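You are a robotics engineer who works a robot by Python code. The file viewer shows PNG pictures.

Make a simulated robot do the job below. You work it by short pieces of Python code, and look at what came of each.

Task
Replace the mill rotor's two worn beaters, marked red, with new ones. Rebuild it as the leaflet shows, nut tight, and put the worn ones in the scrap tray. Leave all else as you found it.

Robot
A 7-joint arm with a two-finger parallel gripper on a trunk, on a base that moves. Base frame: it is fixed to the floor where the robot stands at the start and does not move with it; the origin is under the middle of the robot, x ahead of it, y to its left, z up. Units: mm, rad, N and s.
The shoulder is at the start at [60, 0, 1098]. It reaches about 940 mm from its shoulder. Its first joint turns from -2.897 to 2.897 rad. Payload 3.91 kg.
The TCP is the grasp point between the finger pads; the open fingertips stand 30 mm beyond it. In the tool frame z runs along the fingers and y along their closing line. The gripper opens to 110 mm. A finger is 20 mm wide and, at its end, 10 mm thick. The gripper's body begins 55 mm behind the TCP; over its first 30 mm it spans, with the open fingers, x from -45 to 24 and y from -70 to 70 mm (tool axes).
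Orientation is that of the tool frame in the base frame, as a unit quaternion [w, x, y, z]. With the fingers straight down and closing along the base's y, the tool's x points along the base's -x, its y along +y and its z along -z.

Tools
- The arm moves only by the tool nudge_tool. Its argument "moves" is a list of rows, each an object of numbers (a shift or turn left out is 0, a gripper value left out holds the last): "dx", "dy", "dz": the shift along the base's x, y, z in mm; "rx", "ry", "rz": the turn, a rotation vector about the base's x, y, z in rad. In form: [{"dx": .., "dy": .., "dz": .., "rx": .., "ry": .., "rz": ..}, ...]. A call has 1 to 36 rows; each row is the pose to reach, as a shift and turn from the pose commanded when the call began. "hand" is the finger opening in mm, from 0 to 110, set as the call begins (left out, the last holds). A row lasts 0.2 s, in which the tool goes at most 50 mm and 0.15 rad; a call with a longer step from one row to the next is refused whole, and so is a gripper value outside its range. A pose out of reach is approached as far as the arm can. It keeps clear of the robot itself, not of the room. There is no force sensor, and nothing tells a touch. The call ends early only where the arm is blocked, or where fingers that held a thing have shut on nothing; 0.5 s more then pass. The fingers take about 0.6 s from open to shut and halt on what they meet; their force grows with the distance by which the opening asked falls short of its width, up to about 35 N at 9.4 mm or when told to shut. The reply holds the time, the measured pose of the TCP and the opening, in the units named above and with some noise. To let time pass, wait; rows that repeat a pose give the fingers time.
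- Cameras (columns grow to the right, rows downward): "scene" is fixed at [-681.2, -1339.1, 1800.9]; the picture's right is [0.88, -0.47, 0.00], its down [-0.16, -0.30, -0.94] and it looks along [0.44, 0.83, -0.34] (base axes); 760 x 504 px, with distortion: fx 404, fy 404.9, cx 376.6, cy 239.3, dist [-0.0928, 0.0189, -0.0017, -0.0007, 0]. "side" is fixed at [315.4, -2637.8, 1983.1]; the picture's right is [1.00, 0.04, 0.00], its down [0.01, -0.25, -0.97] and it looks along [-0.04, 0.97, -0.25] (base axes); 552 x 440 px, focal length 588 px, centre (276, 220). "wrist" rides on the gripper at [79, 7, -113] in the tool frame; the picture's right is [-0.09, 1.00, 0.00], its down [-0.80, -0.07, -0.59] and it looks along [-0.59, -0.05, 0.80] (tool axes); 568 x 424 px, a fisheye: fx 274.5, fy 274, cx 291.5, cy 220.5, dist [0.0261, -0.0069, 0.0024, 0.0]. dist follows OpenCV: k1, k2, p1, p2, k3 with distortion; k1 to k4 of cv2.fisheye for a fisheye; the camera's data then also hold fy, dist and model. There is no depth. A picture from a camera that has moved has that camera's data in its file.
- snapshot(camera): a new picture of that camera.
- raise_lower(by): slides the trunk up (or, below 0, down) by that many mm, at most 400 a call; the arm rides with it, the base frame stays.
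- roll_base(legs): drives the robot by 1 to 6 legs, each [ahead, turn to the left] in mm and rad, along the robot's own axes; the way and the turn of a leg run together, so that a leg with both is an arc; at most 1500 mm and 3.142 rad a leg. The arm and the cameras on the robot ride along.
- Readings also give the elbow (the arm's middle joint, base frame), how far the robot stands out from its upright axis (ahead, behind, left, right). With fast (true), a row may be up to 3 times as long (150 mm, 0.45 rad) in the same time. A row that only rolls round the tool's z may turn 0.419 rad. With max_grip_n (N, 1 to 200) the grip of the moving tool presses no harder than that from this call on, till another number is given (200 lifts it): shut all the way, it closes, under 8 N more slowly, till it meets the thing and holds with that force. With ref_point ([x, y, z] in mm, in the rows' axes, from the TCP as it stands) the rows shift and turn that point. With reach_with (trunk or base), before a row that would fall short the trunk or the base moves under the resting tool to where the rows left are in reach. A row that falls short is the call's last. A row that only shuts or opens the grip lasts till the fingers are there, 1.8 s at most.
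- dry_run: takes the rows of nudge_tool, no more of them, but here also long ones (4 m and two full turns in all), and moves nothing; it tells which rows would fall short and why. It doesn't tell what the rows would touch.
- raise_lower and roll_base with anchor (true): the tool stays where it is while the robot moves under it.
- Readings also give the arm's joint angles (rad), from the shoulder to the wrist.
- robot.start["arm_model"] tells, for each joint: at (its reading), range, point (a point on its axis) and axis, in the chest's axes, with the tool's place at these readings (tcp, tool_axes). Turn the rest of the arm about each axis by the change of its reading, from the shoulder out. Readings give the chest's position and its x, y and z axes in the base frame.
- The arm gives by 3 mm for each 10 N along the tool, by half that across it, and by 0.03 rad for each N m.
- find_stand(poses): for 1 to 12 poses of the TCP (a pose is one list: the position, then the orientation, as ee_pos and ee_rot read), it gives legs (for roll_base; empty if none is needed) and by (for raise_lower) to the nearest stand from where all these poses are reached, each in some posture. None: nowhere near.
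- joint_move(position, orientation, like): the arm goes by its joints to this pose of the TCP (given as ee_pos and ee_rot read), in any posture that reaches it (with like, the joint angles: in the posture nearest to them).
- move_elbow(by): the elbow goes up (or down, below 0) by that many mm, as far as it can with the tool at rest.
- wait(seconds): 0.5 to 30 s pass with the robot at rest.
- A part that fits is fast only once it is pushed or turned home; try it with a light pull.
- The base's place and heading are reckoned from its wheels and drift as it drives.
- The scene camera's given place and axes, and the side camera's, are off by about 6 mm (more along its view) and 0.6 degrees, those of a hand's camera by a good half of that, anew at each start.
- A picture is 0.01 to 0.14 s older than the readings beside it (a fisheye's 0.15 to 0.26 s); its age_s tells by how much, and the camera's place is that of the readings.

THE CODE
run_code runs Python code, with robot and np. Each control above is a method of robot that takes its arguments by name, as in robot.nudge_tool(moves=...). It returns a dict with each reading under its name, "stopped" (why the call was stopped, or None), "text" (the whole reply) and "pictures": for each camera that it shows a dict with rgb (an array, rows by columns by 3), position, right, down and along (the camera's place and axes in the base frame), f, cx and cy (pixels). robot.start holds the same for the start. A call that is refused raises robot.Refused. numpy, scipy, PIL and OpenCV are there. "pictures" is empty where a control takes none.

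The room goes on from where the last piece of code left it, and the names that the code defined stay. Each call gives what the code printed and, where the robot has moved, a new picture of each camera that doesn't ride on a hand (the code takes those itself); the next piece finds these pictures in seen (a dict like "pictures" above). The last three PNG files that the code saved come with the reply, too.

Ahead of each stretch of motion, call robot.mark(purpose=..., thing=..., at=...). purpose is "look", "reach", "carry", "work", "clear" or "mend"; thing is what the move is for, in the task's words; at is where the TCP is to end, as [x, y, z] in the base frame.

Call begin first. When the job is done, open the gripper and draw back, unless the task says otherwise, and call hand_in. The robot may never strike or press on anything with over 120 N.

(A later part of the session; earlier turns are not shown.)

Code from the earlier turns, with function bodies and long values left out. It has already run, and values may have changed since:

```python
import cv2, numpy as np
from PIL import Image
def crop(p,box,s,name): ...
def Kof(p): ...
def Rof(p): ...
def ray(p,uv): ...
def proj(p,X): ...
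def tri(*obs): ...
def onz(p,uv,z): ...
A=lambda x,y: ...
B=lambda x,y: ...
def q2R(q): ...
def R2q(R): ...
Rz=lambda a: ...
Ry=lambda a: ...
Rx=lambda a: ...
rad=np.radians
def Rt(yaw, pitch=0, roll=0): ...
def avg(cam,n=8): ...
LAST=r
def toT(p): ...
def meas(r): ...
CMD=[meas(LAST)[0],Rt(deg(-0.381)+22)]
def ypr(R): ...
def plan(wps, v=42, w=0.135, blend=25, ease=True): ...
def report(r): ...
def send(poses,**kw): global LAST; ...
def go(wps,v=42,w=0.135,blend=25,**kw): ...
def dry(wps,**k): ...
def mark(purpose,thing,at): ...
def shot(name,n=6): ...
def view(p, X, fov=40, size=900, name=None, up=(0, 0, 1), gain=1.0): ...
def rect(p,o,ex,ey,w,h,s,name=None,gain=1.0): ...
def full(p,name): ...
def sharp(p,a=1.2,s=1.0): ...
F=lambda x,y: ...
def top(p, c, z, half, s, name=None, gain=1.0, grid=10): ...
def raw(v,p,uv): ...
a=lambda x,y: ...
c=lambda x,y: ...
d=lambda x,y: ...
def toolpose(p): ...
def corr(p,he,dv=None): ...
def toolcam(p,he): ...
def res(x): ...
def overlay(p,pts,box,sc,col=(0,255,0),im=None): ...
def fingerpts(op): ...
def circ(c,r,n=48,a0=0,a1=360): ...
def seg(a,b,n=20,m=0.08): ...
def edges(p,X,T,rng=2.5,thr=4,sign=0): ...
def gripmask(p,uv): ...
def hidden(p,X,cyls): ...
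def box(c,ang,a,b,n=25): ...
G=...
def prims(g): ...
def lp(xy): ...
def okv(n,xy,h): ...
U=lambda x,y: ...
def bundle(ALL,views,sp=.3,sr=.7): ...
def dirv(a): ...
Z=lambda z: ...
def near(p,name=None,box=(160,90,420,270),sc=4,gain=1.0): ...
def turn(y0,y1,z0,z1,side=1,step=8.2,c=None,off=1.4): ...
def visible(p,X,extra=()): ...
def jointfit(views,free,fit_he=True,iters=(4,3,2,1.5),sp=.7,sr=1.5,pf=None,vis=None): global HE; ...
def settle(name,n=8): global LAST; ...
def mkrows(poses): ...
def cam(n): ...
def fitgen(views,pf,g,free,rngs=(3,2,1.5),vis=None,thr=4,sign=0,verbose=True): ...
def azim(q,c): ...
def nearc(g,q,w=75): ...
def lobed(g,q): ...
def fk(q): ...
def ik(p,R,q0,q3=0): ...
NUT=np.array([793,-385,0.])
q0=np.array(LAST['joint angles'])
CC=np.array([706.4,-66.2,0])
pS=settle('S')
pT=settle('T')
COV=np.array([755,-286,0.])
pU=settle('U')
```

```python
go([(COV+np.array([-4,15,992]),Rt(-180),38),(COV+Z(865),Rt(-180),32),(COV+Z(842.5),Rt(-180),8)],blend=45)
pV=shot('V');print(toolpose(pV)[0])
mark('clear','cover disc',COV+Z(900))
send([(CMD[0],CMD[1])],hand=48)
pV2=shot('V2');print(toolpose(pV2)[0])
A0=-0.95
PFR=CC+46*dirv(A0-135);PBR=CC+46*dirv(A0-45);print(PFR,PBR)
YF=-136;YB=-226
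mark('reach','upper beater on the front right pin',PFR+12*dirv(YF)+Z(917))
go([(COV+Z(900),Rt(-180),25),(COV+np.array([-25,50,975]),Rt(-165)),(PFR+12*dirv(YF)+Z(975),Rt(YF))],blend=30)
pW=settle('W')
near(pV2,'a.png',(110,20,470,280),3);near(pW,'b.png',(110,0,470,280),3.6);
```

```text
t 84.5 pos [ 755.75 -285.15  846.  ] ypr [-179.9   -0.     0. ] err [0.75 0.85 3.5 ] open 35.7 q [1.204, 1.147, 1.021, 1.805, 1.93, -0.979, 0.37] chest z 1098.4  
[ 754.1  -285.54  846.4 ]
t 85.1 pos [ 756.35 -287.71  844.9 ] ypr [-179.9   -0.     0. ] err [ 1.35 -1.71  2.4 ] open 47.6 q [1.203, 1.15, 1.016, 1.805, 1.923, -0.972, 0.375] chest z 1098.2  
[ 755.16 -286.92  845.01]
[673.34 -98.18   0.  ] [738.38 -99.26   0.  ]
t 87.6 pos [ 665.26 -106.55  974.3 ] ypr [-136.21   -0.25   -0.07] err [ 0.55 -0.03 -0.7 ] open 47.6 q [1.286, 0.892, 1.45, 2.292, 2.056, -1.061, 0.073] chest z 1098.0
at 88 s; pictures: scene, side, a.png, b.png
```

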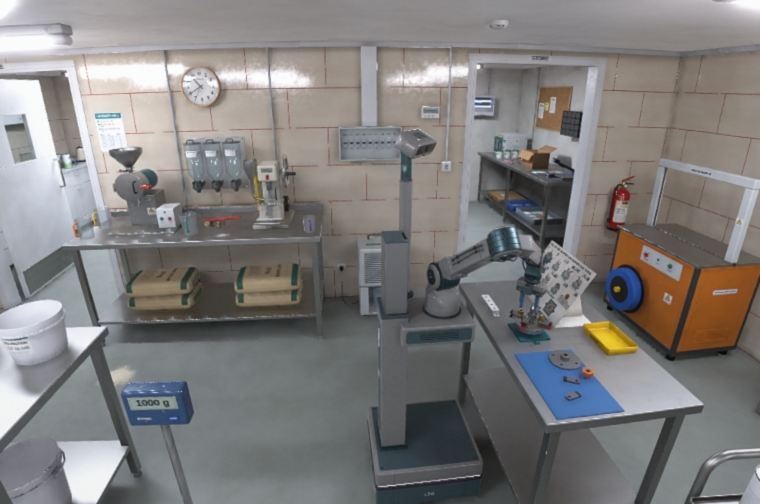

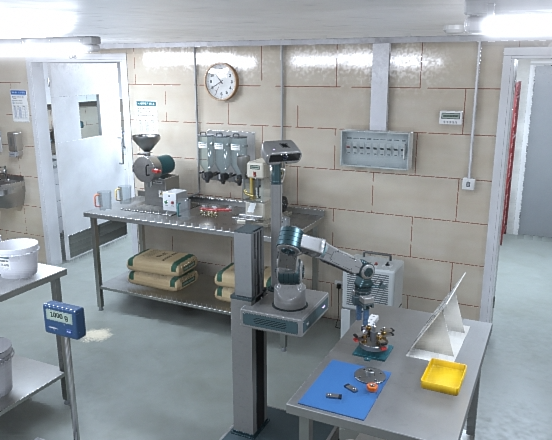

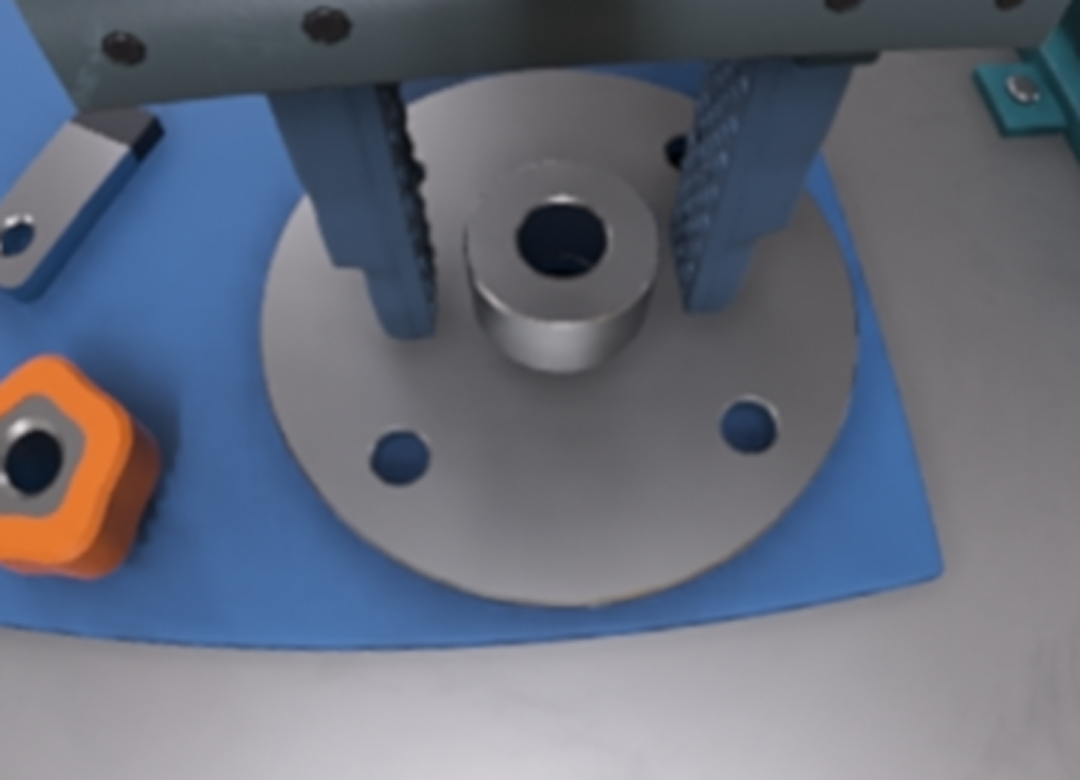

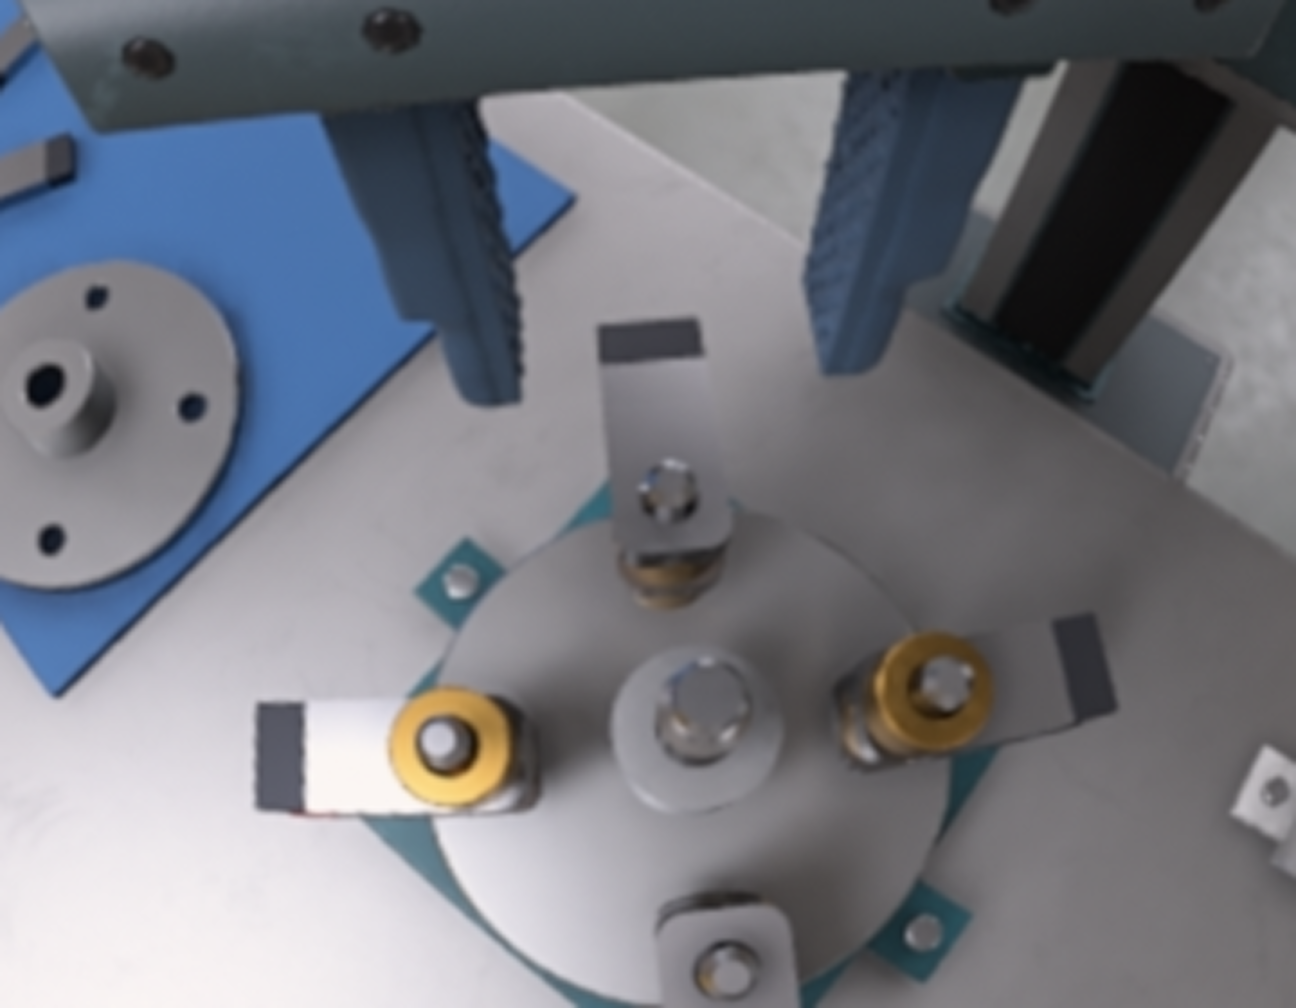

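```python
def nearc2(g,q,w=22):
    a=azim(q,CC);a=round(a/90)*90
    return circ((g['u'],g['v'],g['z']),g['r'],30,a-w,a+w)
ims=[]
for n in 'AC':
    q=cam(n);vv=view(q,CC+Z(865)+40*dirv(azim(q,CC)),36,(1400,700),gain=1.6);im=vv['rgb'].copy()
    for z,col in((830,(0,255,0)),(840,(255,0,0)),(850,(0,0,255)),(896.5,(255,255,0))):
        for uv in proj(vv,nearc2(dict(u=CC[0],v=CC[1],z=z,r=62),q,30)[0]): cv2.circle(im,tuple(np.round(uv).astype(int)),1,col,-1)
    for k in range(4):
        an=A0+45+90*k
        for sg in(-1,1):
            for z in (850,858,864,872,880,886,894):
                X=CC+94*dirv(an)+12*sg*dirv(an+90)+Z(z);uv=tuple(np.round(proj(vv,X)[0]).astype(int));cv2.circle(im,uv,2,(0,255,0),-1)
    ims.append(im)
Image.fromarray(ims[0]).save('a.png');Image.fromarray(ims[1]).save('b.png')
top(cam('W'),CC+[-10,-10,0],894,95,6,'c.png');
```

```text
at 88 s; pictures: a.png, b.png, c.png
```

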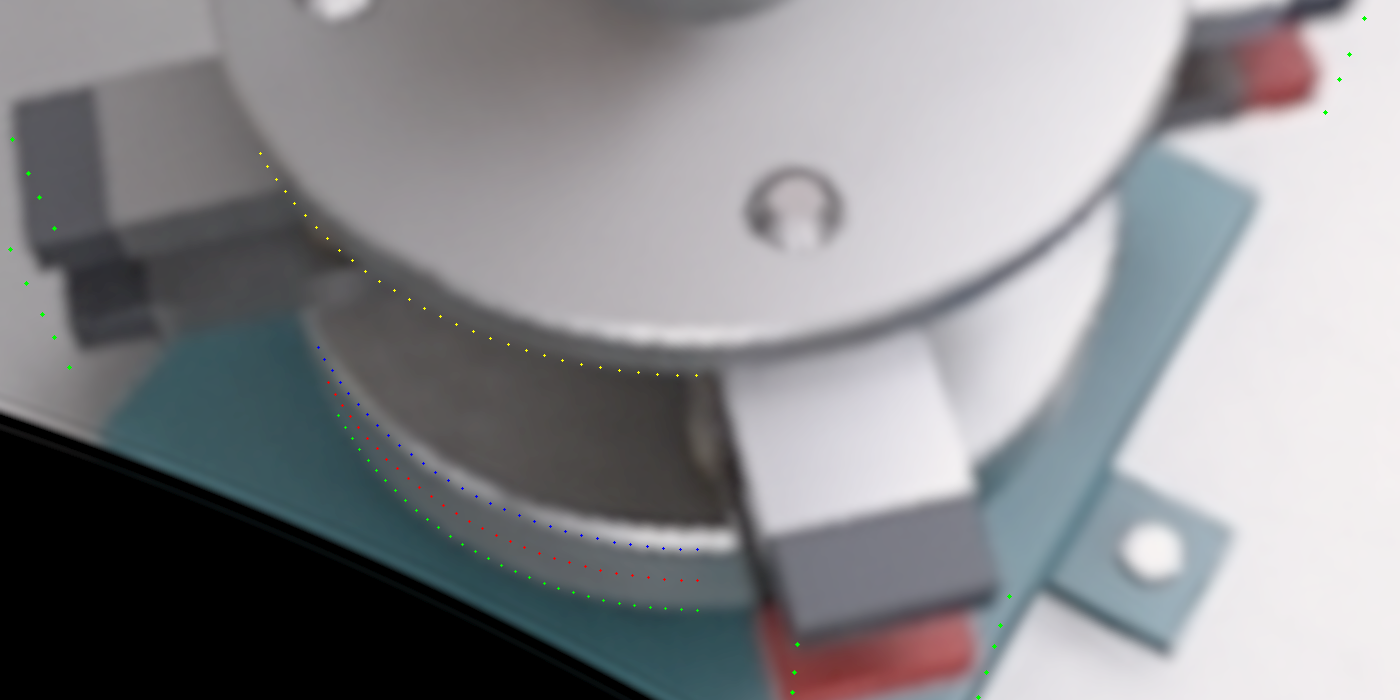

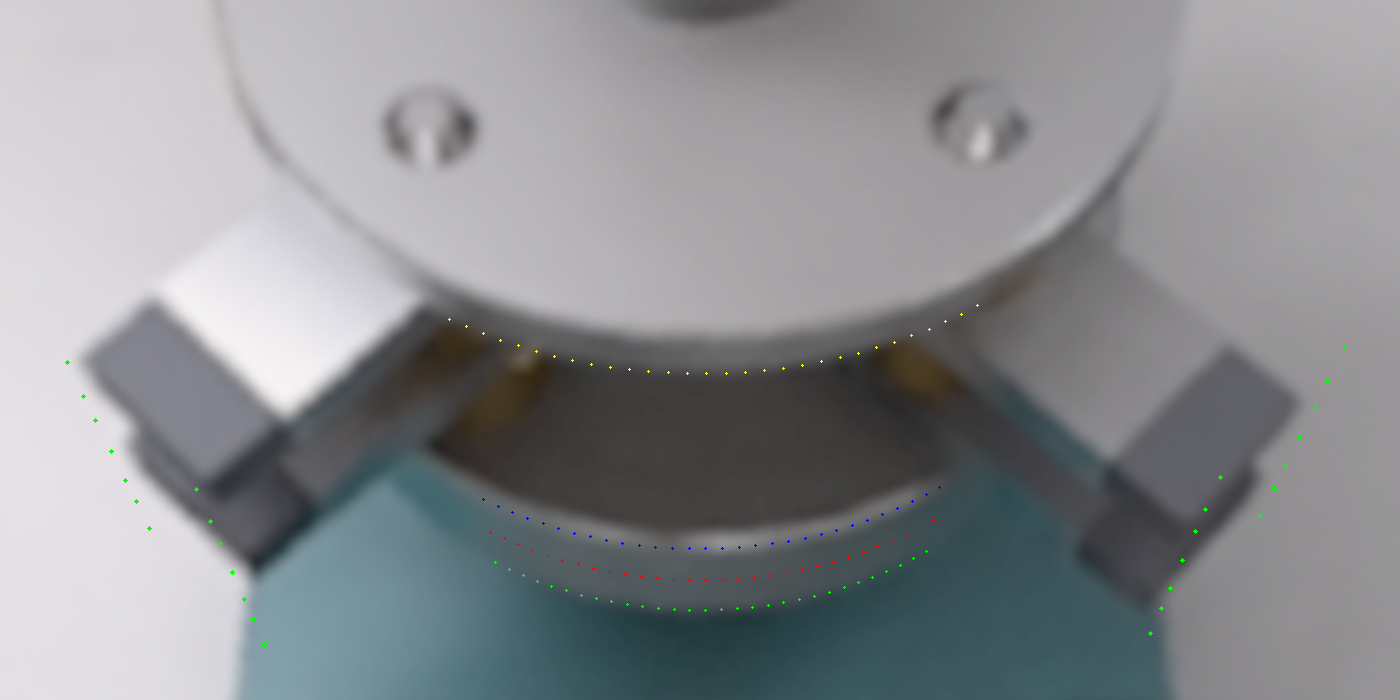

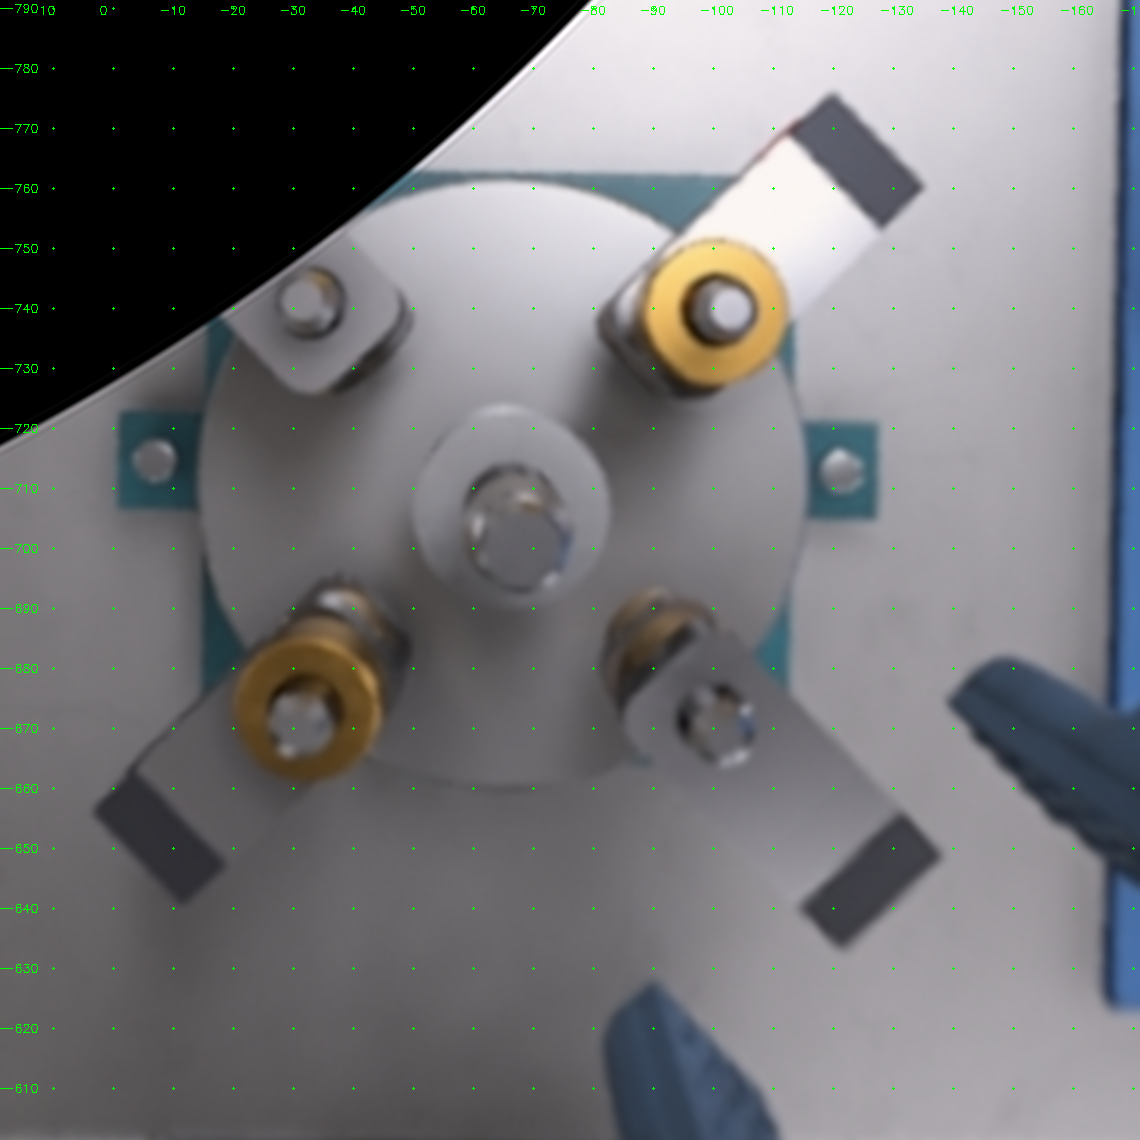

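```python
def cat(L): return np.vstack([l[0] for l in L]),np.vstack([l[1] for l in L])
def tipf(g,q):
    c=np.array([g['u'],g['v'],g['z']]);d=dirv(g['a']);e=dirv(g['a']+90);w=g['w']/2;L=[seg(c-g['l']*d-w*e,c-g['l']*d+w*e,12,.15)]
    C=q['position']-c
    for nrm,a,b in((d,c-w*e,c+w*e),(e,c+w*e,c+w*e-24*d),(-e,c-w*e,c-w*e-24*d)):
        dz=Z(-g['t']) if (q['position']-a)@nrm>0 else Z(0)
        L.append(seg(a+dz,b+dz,12,.15))
    return cat(L)
vf=lambda q,X:gripmask(q,proj(q,X))&~hidden(q,X,[(706.4,-66.2,63,896,905),(706.4,-65.4,24,905,952)])
for k,(vs,z) in enumerate(((['C','D2','E','K','M','S'],894),(['A','C','D2','E','L','M'],880),(['A','C','D2','E','K','L','M'],894),(['A','D2','E','K','L','S'],880))):
    an=A0+45+90*k;c=CC+91*dirv(an)
    g=fitgen(vs,tipf,dict(u=c[0],v=c[1],z=z,a=an,w=22.5,l=10,t=8),list('uvzawlt'),vis=vf,rngs=(2,1.5,1.2))
def lowd(g,q):
    a=azim(q,CC);return circ((g['u'],g['v'],g['z']),g['r'],120)
def prims2(g):
    L=[circ((g['du'],g['dv'],g['dz']),62,120),circ((g['du'],g['dv'],g['hz']),g['hr'],36)]
    L+=box((g['mu'],g['mv'],g['mz']),g['ma'],g['mA'],g['mB'],40)+box((g['bu'],g['bv'],g['bz']),g['ba'],g['bA'],g['bB'])
    for sg in(-1,1):
        c=np.array((g['bu'],g['bv'],g['tz']));d=dirv(g['ba']+90*sg);e=dirv(g['ba'])
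        L+=[seg(c+g['tl']*d-g['tw']*e,c+g['tl']*d+g['tw']*e,8,.15)]+[seg(c+g['tl']*d+s*g['tw']*e,c+72*d+s*g['tw']*e,8,.15) for s in(-1,1)]
    return cat(L)
STK=[(*(CC+r*dirv(A0+45+90*k))[:2],15,853,896) for k in range(4) for r in(45,55,65,75,84)]
EXTRA=[(COV[0],COV[1],64,804,813),(NUT[0],NUT[1],24,804,830)]
def vis2(p,X): return ~hidden(p,X,[(706.4,-66.2,63,829,851),(706.4,-66.2,18,853,895),(706.4,-66.2,9,896,940)]+STK+EXTRA)&gripmask(p,proj(p,X))
def vis2c(p,X): return vis2(p,X)&~hidden(p,X,[(706.4,-66.2,64,897,905),(706.4,-65.4,24,905,952)])
G.update(du=706.6,dv=-66.3,dz=851.5,hz=896,hr=16,tz=805,tl=94,tw=12)
jointfit(['A','C','D2','E','K','L','M','N'],['tz','tl','tw'],fit_he=False,pf=lambda g:cat([prims(g),(prims2(g)[0][-48:],prims2(g)[1][-48:])]),vis=vis2c)
jointfit(['W'],['dz','hr'],fit_he=False,pf=prims2,vis=vis2)
X=prims2(G)[0];Image.fromarray(overlay(cam('W'),X[vis2(cam('W'),X)],(60,0,508,280),3.3)[::-1,::-1]).save('a.png')
```

```text
{'u': 773.01, 'v': -1.66, 'z': 894.25, 'a': 44.1, 'w': 24.08, 'l': 11.64, 't': 6.48} n [32, 48, 48, 0, 31, 44] mad 0.22
{'u': 642.58, 'v': 0.03, 'z': 880.73, 'a': 134.16, 'w': 23.38, 'l': 11.22, 't': 8.38} n [45, 40, 39, 38, 37, 43] mad 0.17
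{'u': 640.09, 'v': -130.23, 'z': 894.72, 'a': 223.52, 'w': 23.67, 'l': 11.24, 't': 7.39} n [42, 42, 48, 12, 37, 40, 43] mad 0.20
{'u': 769.82, 'v': -132.42, 'z': 881.36, 'a': 314.61, 'w': 21.94, 'l': 11.34, 't': 8.83} n [42, 47, 35, 33, 11, 46] mad 0.21
HE [ 1.83  4.04 -2.72 -8.64 -1.93  6.2 ] {'tz': 802.04, 'tl': 92.58, 'tw': 12.47}
A 250 mad 0.14 dv [-0.49  0.64 -0.71 -0.39  1.35 -1.57] tool [ 670.26 -171.36 1043.49] [-0.05 26.61 -0.25] -cmd [ 0.26 -1.36 -1.51]
C 238 mad 0.23 dv [-0.06 -0.2  -0.24 -0.77 -1.13  3.43] tool [ 741.81    9.07 1029.69] [-69.85  20.12   0.05] -cmd [-0.19 -0.93 -0.31]
D2 262 mad 0.13 dv [ 0.28 -0.47  0.25 -1.17 -0.01  0.16] tool [ 708.18  -71.22 1005.77] [-125.75   -0.09   -0.1 ] -cmd [ 0.18 -1.22  0.77]
E 203 mad 0.13 dv [-0.29  0.31  0.16  1.04  0.27 -0.59] tool [707.39 -66.64 959.15] [-126.     -0.12   -0.13] -cmd [-0.14 -0.62  0.15]
K 129 mad 0.28 dv [-0.86  0.01 -0.16 -0.59 -0.01 -0.38] tool [706.19 -65.53 958.25] [89.94  0.16 -0.31] -cmd [ 0.99 -0.03 -0.75]
L 184 mad 0.14 dv [-0.58  0.03 -0.12  1.04  0.48  0.32] tool [706.95 -66.13 959.8 ] [18.21  0.13 -0.17] -cmd [ 1.06 -1.58 -3.7 ]
M 243 mad 0.12 dv [ 0.31  0.05  0.1   0.08  0.33 -1.05] tool [706.63 -66.18 961.7 ] [-18.16   0.13   0.02] -cmd [ 0.11 -0.01 -4.1 ]
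N 246 mad 0.13 dv [ 0.72 -0.64  0.16 -0.04 -0.52 -0.44] tool [706.75 -66.28 964.71] [-18.19   0.22   0.01] -cmd [ 0.24 -0.11 -4.19]
HE [ 1.83  4.04 -2.72 -8.64 -1.93  6.2 ] {'dz': 849.13, 'hr': 16.13}
W 181 mad 0.13 dv [ 0.05 -0.05 -0.58  0.63  1.1  -0.8 ] tool [ 664.53 -107.02  973.77] [-136.32   -0.24   -0.17] -cmd [-0.18 -0.5  -1.23]
at 88 s; pictures: a.png
```

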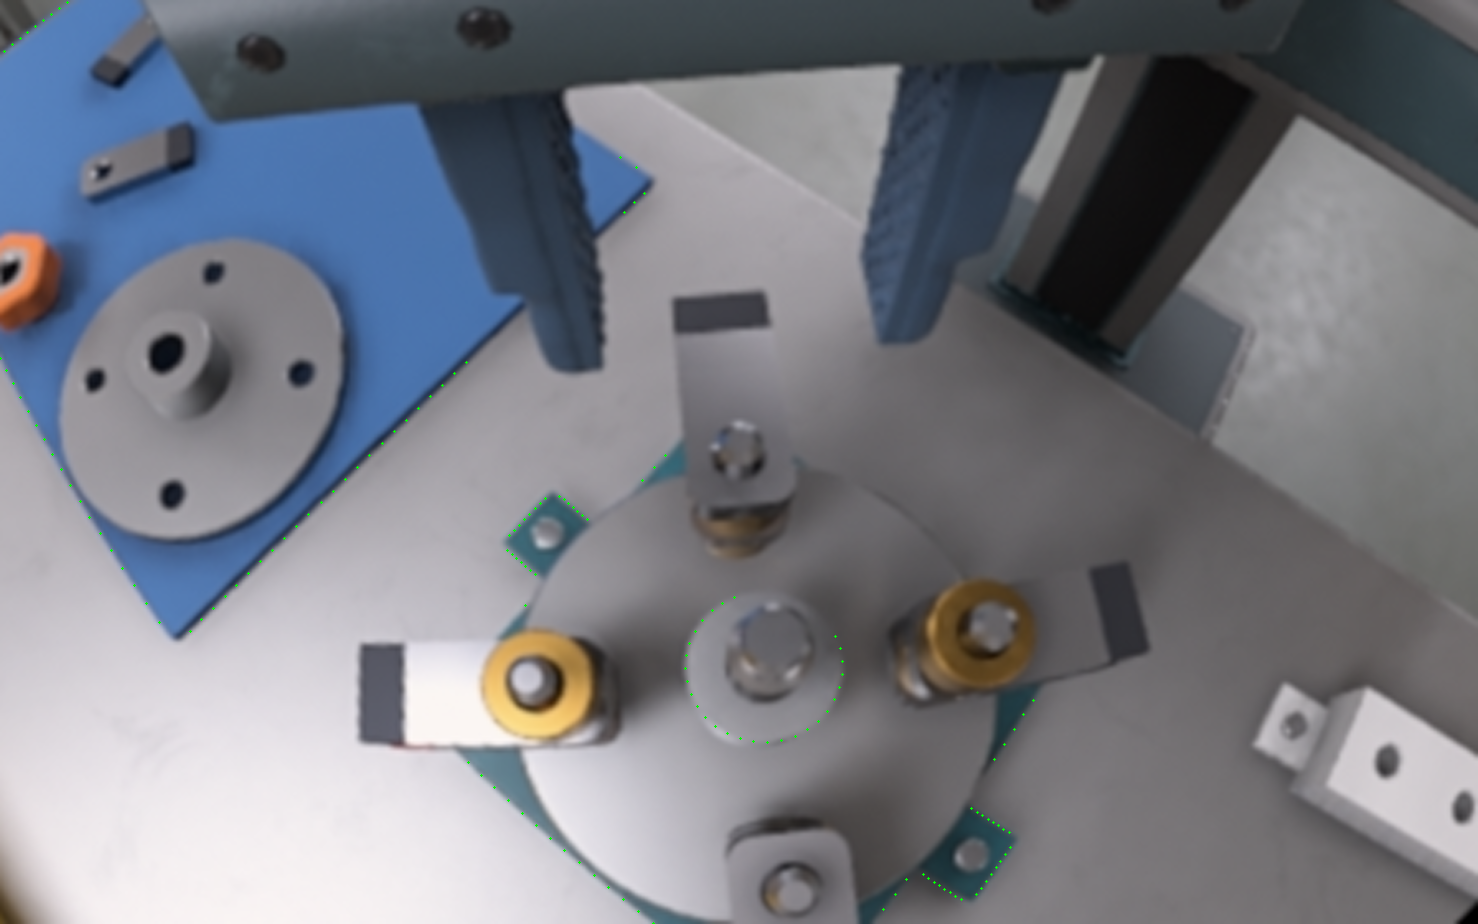

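```python
def vis2(p,X): return ~hidden(p,X,[(706.4,-66.2,63.5,829,847),(706.4,-66.2,18,853,895),(706.4,-66.2,9,896,940)]+STK+EXTRA)&gripmask(p,proj(p,X))
G['dz']=850.5
BIAS=np.array([-.3,-.5,-.8])
YF=-136.3
gp=np.array([673.5,-98.5,0])+18*dirv(YF)
go([(gp+Z(918.5)-BIAS,Rt(YF))],v=18,hand=38)
p=settle('X');jointfit(['W','X'],['dz','hr','hz'],fit_he=False,pf=prims2,vis=vis2)
near(p,'a.png',(110,0,470,280),3.6)
def beatf(g,q):
    # g: hole centre u,v, top z, heading a
    c=np.array([g['u'],g['v'],g['z']]);R=Rz(rad(g['a']))@Ry(rad(g.get('p',0)));d=R[:,0];e=R[:,1];w=g['w']/2;L=[seg(c+(g['L']-11.3)*d-w*e,c+(g['L']-11.3)*d+w*e,12,.15)]
    t=c+g['L']*d;b=c-g['b']*d
    for nrm,a1,a2,n in((d,t-w*e,t+w*e,12),(e,t+w*e,c+w*e-5*d,24),(-e,t-w*e,c-w*e-5*d,24),(-d,b-7*e,b+7*e,8)):
        L.append(seg(a1,a2,n,.1))
    L.append(circ(c,g['rh'],24))
    return cat(L)
BG=dict(w=23.5,L=46,b=12,rh=6)
g=fitgen(['W','X'],beatf,dict(u=673.5,v=-98.5,z=895,a=YF,**BG),['u','v','z','a','w','L','b','rh'])
```

```text
t 89.6 pos [ 661.76 -110.44  919.1 ] ypr [-136.32   -0.13   -0.09] err [ 0.97 -0.01 -0.2 ] open 37.7 q [1.216, 0.958, 1.297, 2.323, 1.901, -0.979, 0.157] chest z 1096.4  
HE [ 1.83  4.04 -2.72 -8.64 -1.93  6.2 ] {'dz': 849.2, 'hr': 16.09, 'hz': 896.51}
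W 243 mad 0.22 dv [ 0.14 -0.12 -0.67  0.64  1.2  -0.86] tool [ 664.61 -107.09  973.68] [-136.32   -0.24   -0.17] -cmd [-0.09 -0.57 -1.32]
X 194 mad 0.13 dv [ 0.23 -0.17 -0.47  0.69  0.87 -1.35] tool [ 661.46 -111.06  919.07] [-136.33   -0.12   -0.22] -cmd [ 0.67 -0.62 -0.23]
{'u': 669.71, 'v': -101.23, 'z': 889.59, 'a': -135.83, 'w': 25.23, 'L': 43.41, 'b': 13.01, 'rh': 6.34} n [81, 88] mad 0.27
at 90 s; pictures: scene, side, a.png
```

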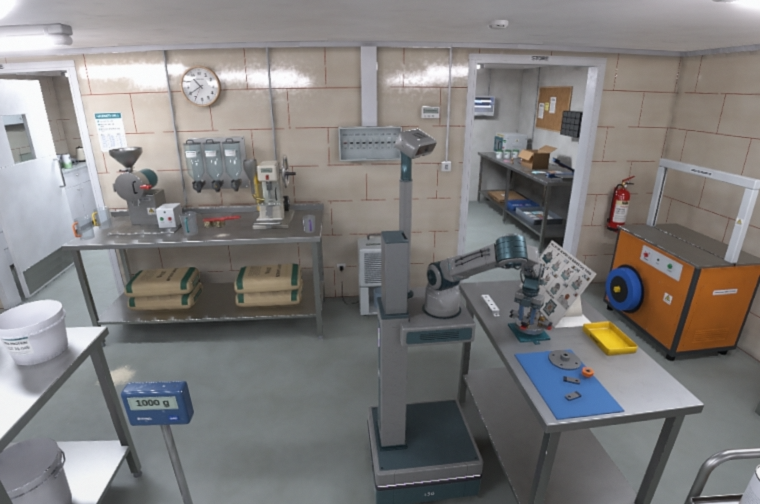

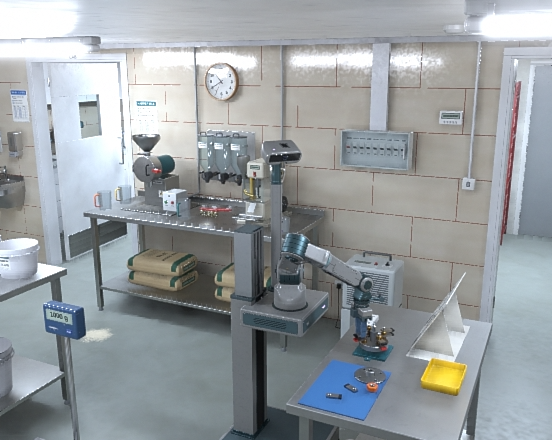

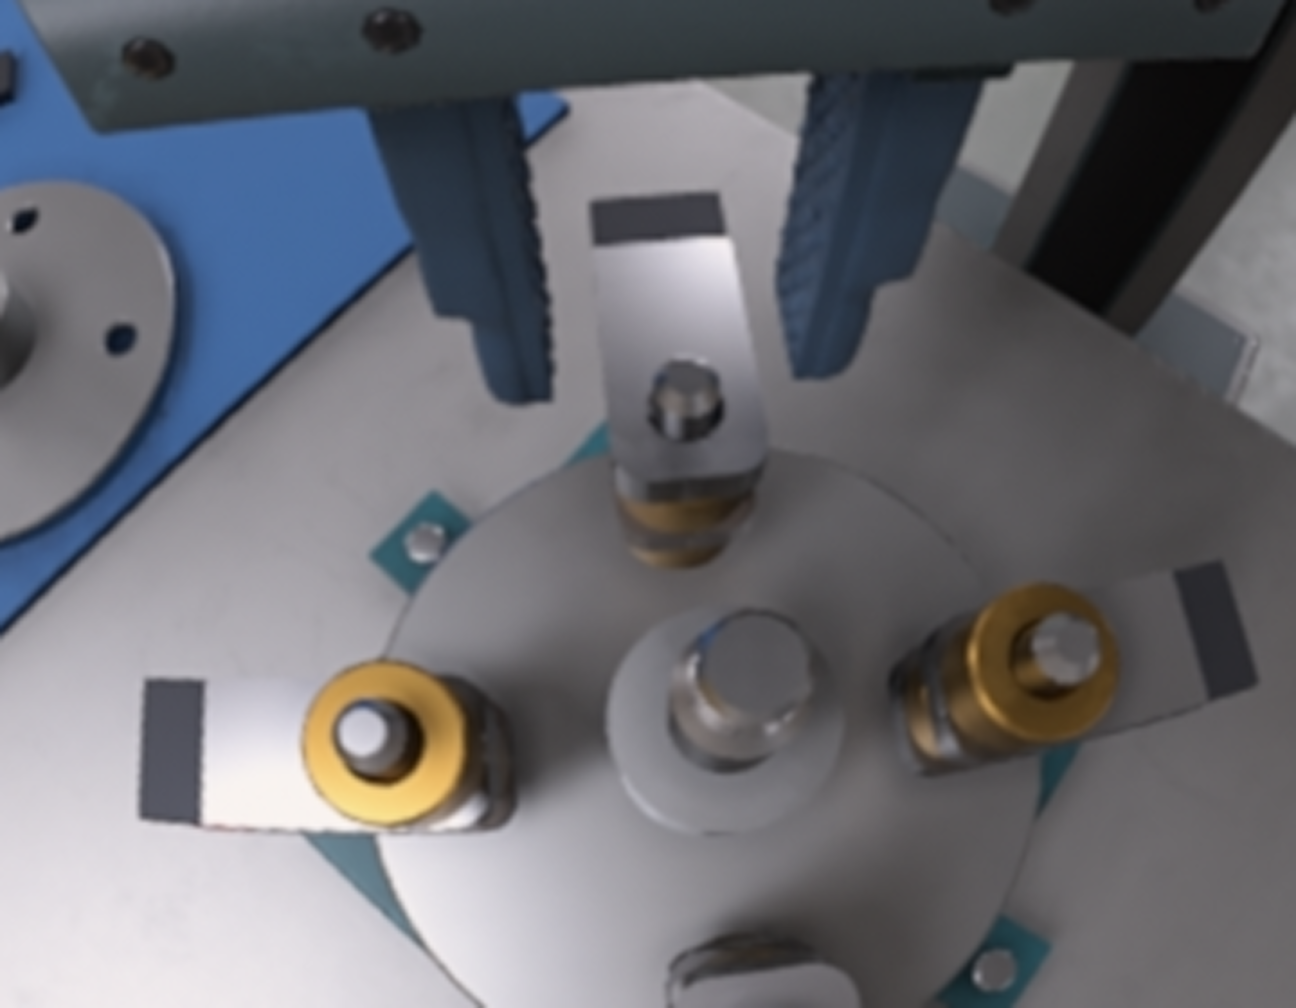

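```python
def circf(g,q): return circ((g['u'],g['v'],g['z']),g['r'],40)
PFL=CC+46*dirv(A0+135);PBL=CC+46*dirv(A0+45)
for c in(PBR,PFL): fitgen(['W','X'],circf,dict(u=c[0],v=c[1],z=895,r=11.8),list('uvzr'),rngs=(2,1.5,1))
def darkf(g,q): return cat(box((g['u'],g['v'],g['z']),g['a'],g['l'],g['w'],10))
fitgen(['W','X'],darkf,dict(u=644.2,v=-126.3,z=894.7,a=YF,l=11.3,w=23.5),list('uvzalw'),rngs=(2,1.5,1))
fitgen(['W','X','D2','K'],darkf,dict(u=644.2,v=-126.3,z=894.7,a=YF,l=11.3,w=23.5),list('uvzalw'),rngs=(2,1.5,1))
def show(n,X,name=None,half=55,sc=8,c=None):
    q=cam(n) if isinstance(n,str) else n
    u=proj(q,[np.mean(X,0) if c is None else c])[0].astype(int);x0=max(0,min(u[0]-half,568-2*half));y0=max(0,u[1]-half)
    im=overlay(q,X,(x0,y0,x0+2*half,y0+2*half),sc)[::-1,::-1]
    if name: Image.fromarray(im).save(name)
    return im
g0=dict(u=673.5,v=-98.5,z=894.7,a=YF,**BG)
Image.fromarray(np.hstack([show(n,beatf(g0,None)[0],sc=7) for n in 'WX'])).save('a.png')
```

```text
{'u': 739.67, 'v': -100.74, 'z': 894.43, 'r': 11.83} n [40, 35] mad 0.27
{'u': 674.73, 'v': -32.9, 'z': 897.57, 'r': 11.82} n [38, 36] mad 0.18
{'u': 644.47, 'v': -126.45, 'z': 893.01, 'a': -136.46, 'l': 10.14, 'w': 23.52} n [40, 40] mad 0.12
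{'u': 644.29, 'v': -126.56, 'z': 893.93, 'a': -135.97, 'l': 11.51, 'w': 23.53} n [30, 28, 39, 31] mad 0.17
at 90 s; pictures: a.png
```

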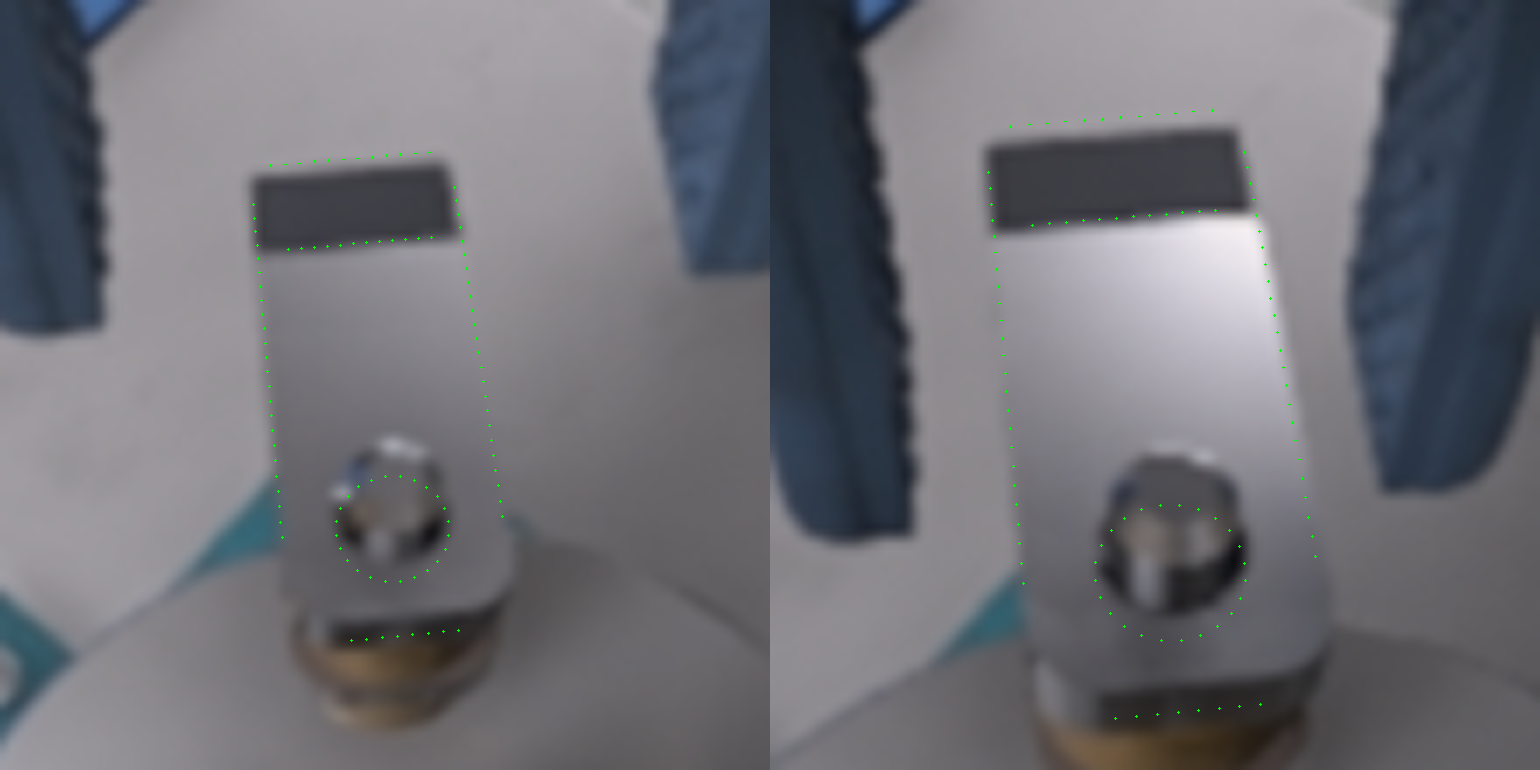

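```python
def prims3(g):
    X,T=prims2(g)
    L=[(X,T),circ((g['ku'],g['kv'],g['kz']),g['Rc'],90)]
    for k in range(4):
        an=rad(g['ka']+45+90*k);L.append(circ((g['ku']+g['Rp']*np.cos(an),g['kv']+g['Rp']*np.sin(an),g['kz']),g['rh'],20))
    return cat(L)
G.update(ku=756,kv=-286,kz=812.5,ka=-.9)
EXTRA[:]=[(COV[0],COV[1],63,804,809),(COV[0],COV[1],20,815,833),(NUT[0],NUT[1],24,804,830)]
jointfit(['V2','W','X'],['ku','kv','kz','ka'],fit_he=False,pf=prims3,vis=vis2)
ims=[top(cam(n),(720,-408),812.5,45,6) for n in('V2','R','P','W','I','A')]
Image.fromarray(np.vstack([np.hstack(ims[:3]),np.hstack(ims[3:])])).save('a.png')
ims=[top(cam(n),(662,-110),896,45,8) for n in('W','X')]
Image.fromarray(np.hstack(ims)).save('b.png')
```

```text
HE [ 1.83  4.04 -2.72 -8.64 -1.93  6.2 ] {'ku': 756.05, 'kv': -287.08, 'kz': 812.57, 'ka': -1.69}
V2 247 mad 0.30 dv [-0.3  -1.08 -1.12 -2.66  0.7  -0.7 ] tool [ 754.86 -288.    843.89] [179.9    0.03   0.01] -cmd [-0.14 -2.    1.39]
W 411 mad 0.24 dv [ 0.18 -0.17 -0.64  0.71  1.3  -0.68] tool [ 664.65 -107.14  973.7 ] [-136.31   -0.24   -0.18] -cmd [-0.05 -0.62 -1.3 ]
X 361 mad 0.23 dv [ 0.3  -0.21 -0.53  0.82  0.95 -1.08] tool [ 661.52 -111.11  919.01] [-136.32   -0.12   -0.23] -cmd [ 0.74 -0.67 -0.29]
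at 90 s; pictures: a.png, b.png
```

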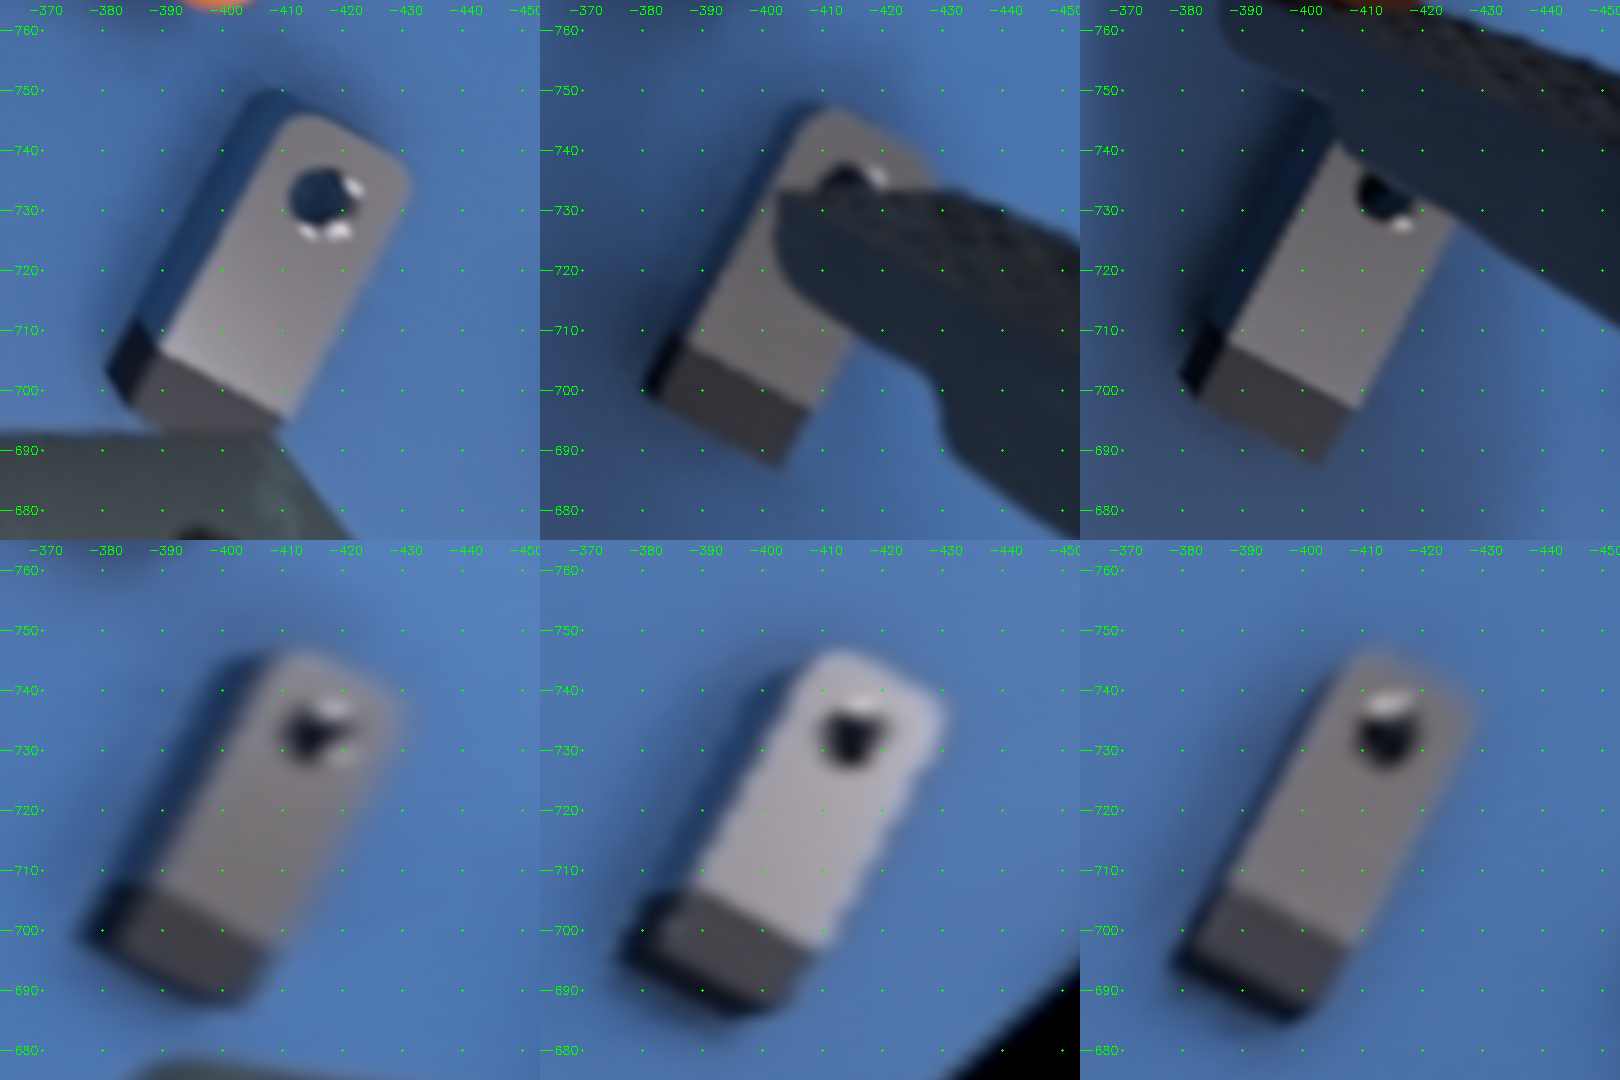

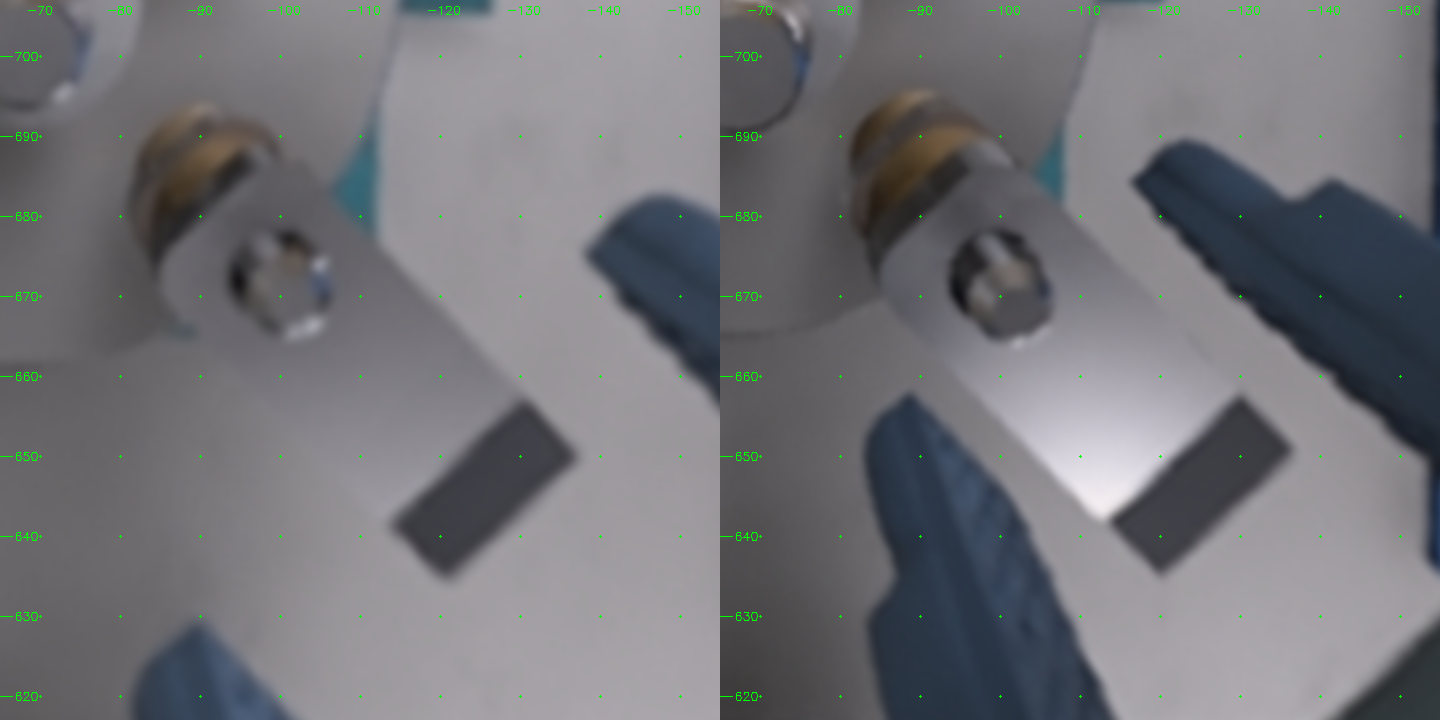

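```python
def at(pt,R,loc): return (np.array(pt,float)-R@np.array(loc,float),R)   # pose that puts tool point loc at pt
HL=np.array([17.,0,27.5])      # hole centre (mid-thickness) in the tool
hole=np.array([673.0,-99.1,893.3])
send([at(hole-[.4,-.6,-.4],Rt(YF,-3.5),HL),at(hole-[.4,-.6,-.4],Rt(YF,-7),HL)])
send([(CMD[0],CMD[1])],hand=0)
p1=shot('Y1')
M1=np.array([655,-258,0.])
mark('carry','upper beater of the front right pin',M1+Z(836))
h2=np.array([673.3,-98.4,894])-[.4,-.6,-.4]
send([at(h2,Rt(YF,-3.5),HL),at(h2+Z(.5),Rt(YF),HL)]+[at(h2+Z(z),Rt(YF),HL) for z in(4,9,15,22,28)])
p2=settle('Y2');jointfit(['Y2'],[],fit_he=False,pf=prims3,vis=vis2)
near(p1,'a.png',(160,60,420,270),4);near(p2,'b.png',(160,40,420,270),4);
```

```text
t 90.9 pos [ 657.72 -113.8   918.6 ] ypr [-136.17   -6.79   -0.09] err [-0.26 -1.33 -0.32] open 37.7 q [1.314, 0.977, 1.325, 2.372, 1.848, -0.878, 0.145] chest z 1096.5  
t 91.5 pos [ 657.89 -113.95  918.5 ] ypr [-136.17   -6.79   -0.09] err [-0.09 -1.47 -0.42] open 23.4 q [1.314, 0.979, 1.325, 2.372, 1.848, -0.878, 0.143] chest z 1096.5  
t 93.4 pos [ 660.44 -109.57  950.4 ] ypr [-136.21   -0.02   -0.11] err [-0.17 -0.03  0.5 ] open 23.4 q [1.262, 0.918, 1.386, 2.313, 1.993, -1.025, 0.106] chest z 1098.6  
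HE [ 1.83  4.04 -2.72 -8.64 -1.93  6.2 ] {}
Y2 381 mad 0.24 dv [ 0.07  0.07 -0.06  0.97  1.43  0.16] tool [ 660.32 -109.61  949.45] [-136.26    0.01   -0.29] -cmd [-0.29 -0.07 -0.45]
at 94 s; pictures: scene, side, a.png, b.png
```

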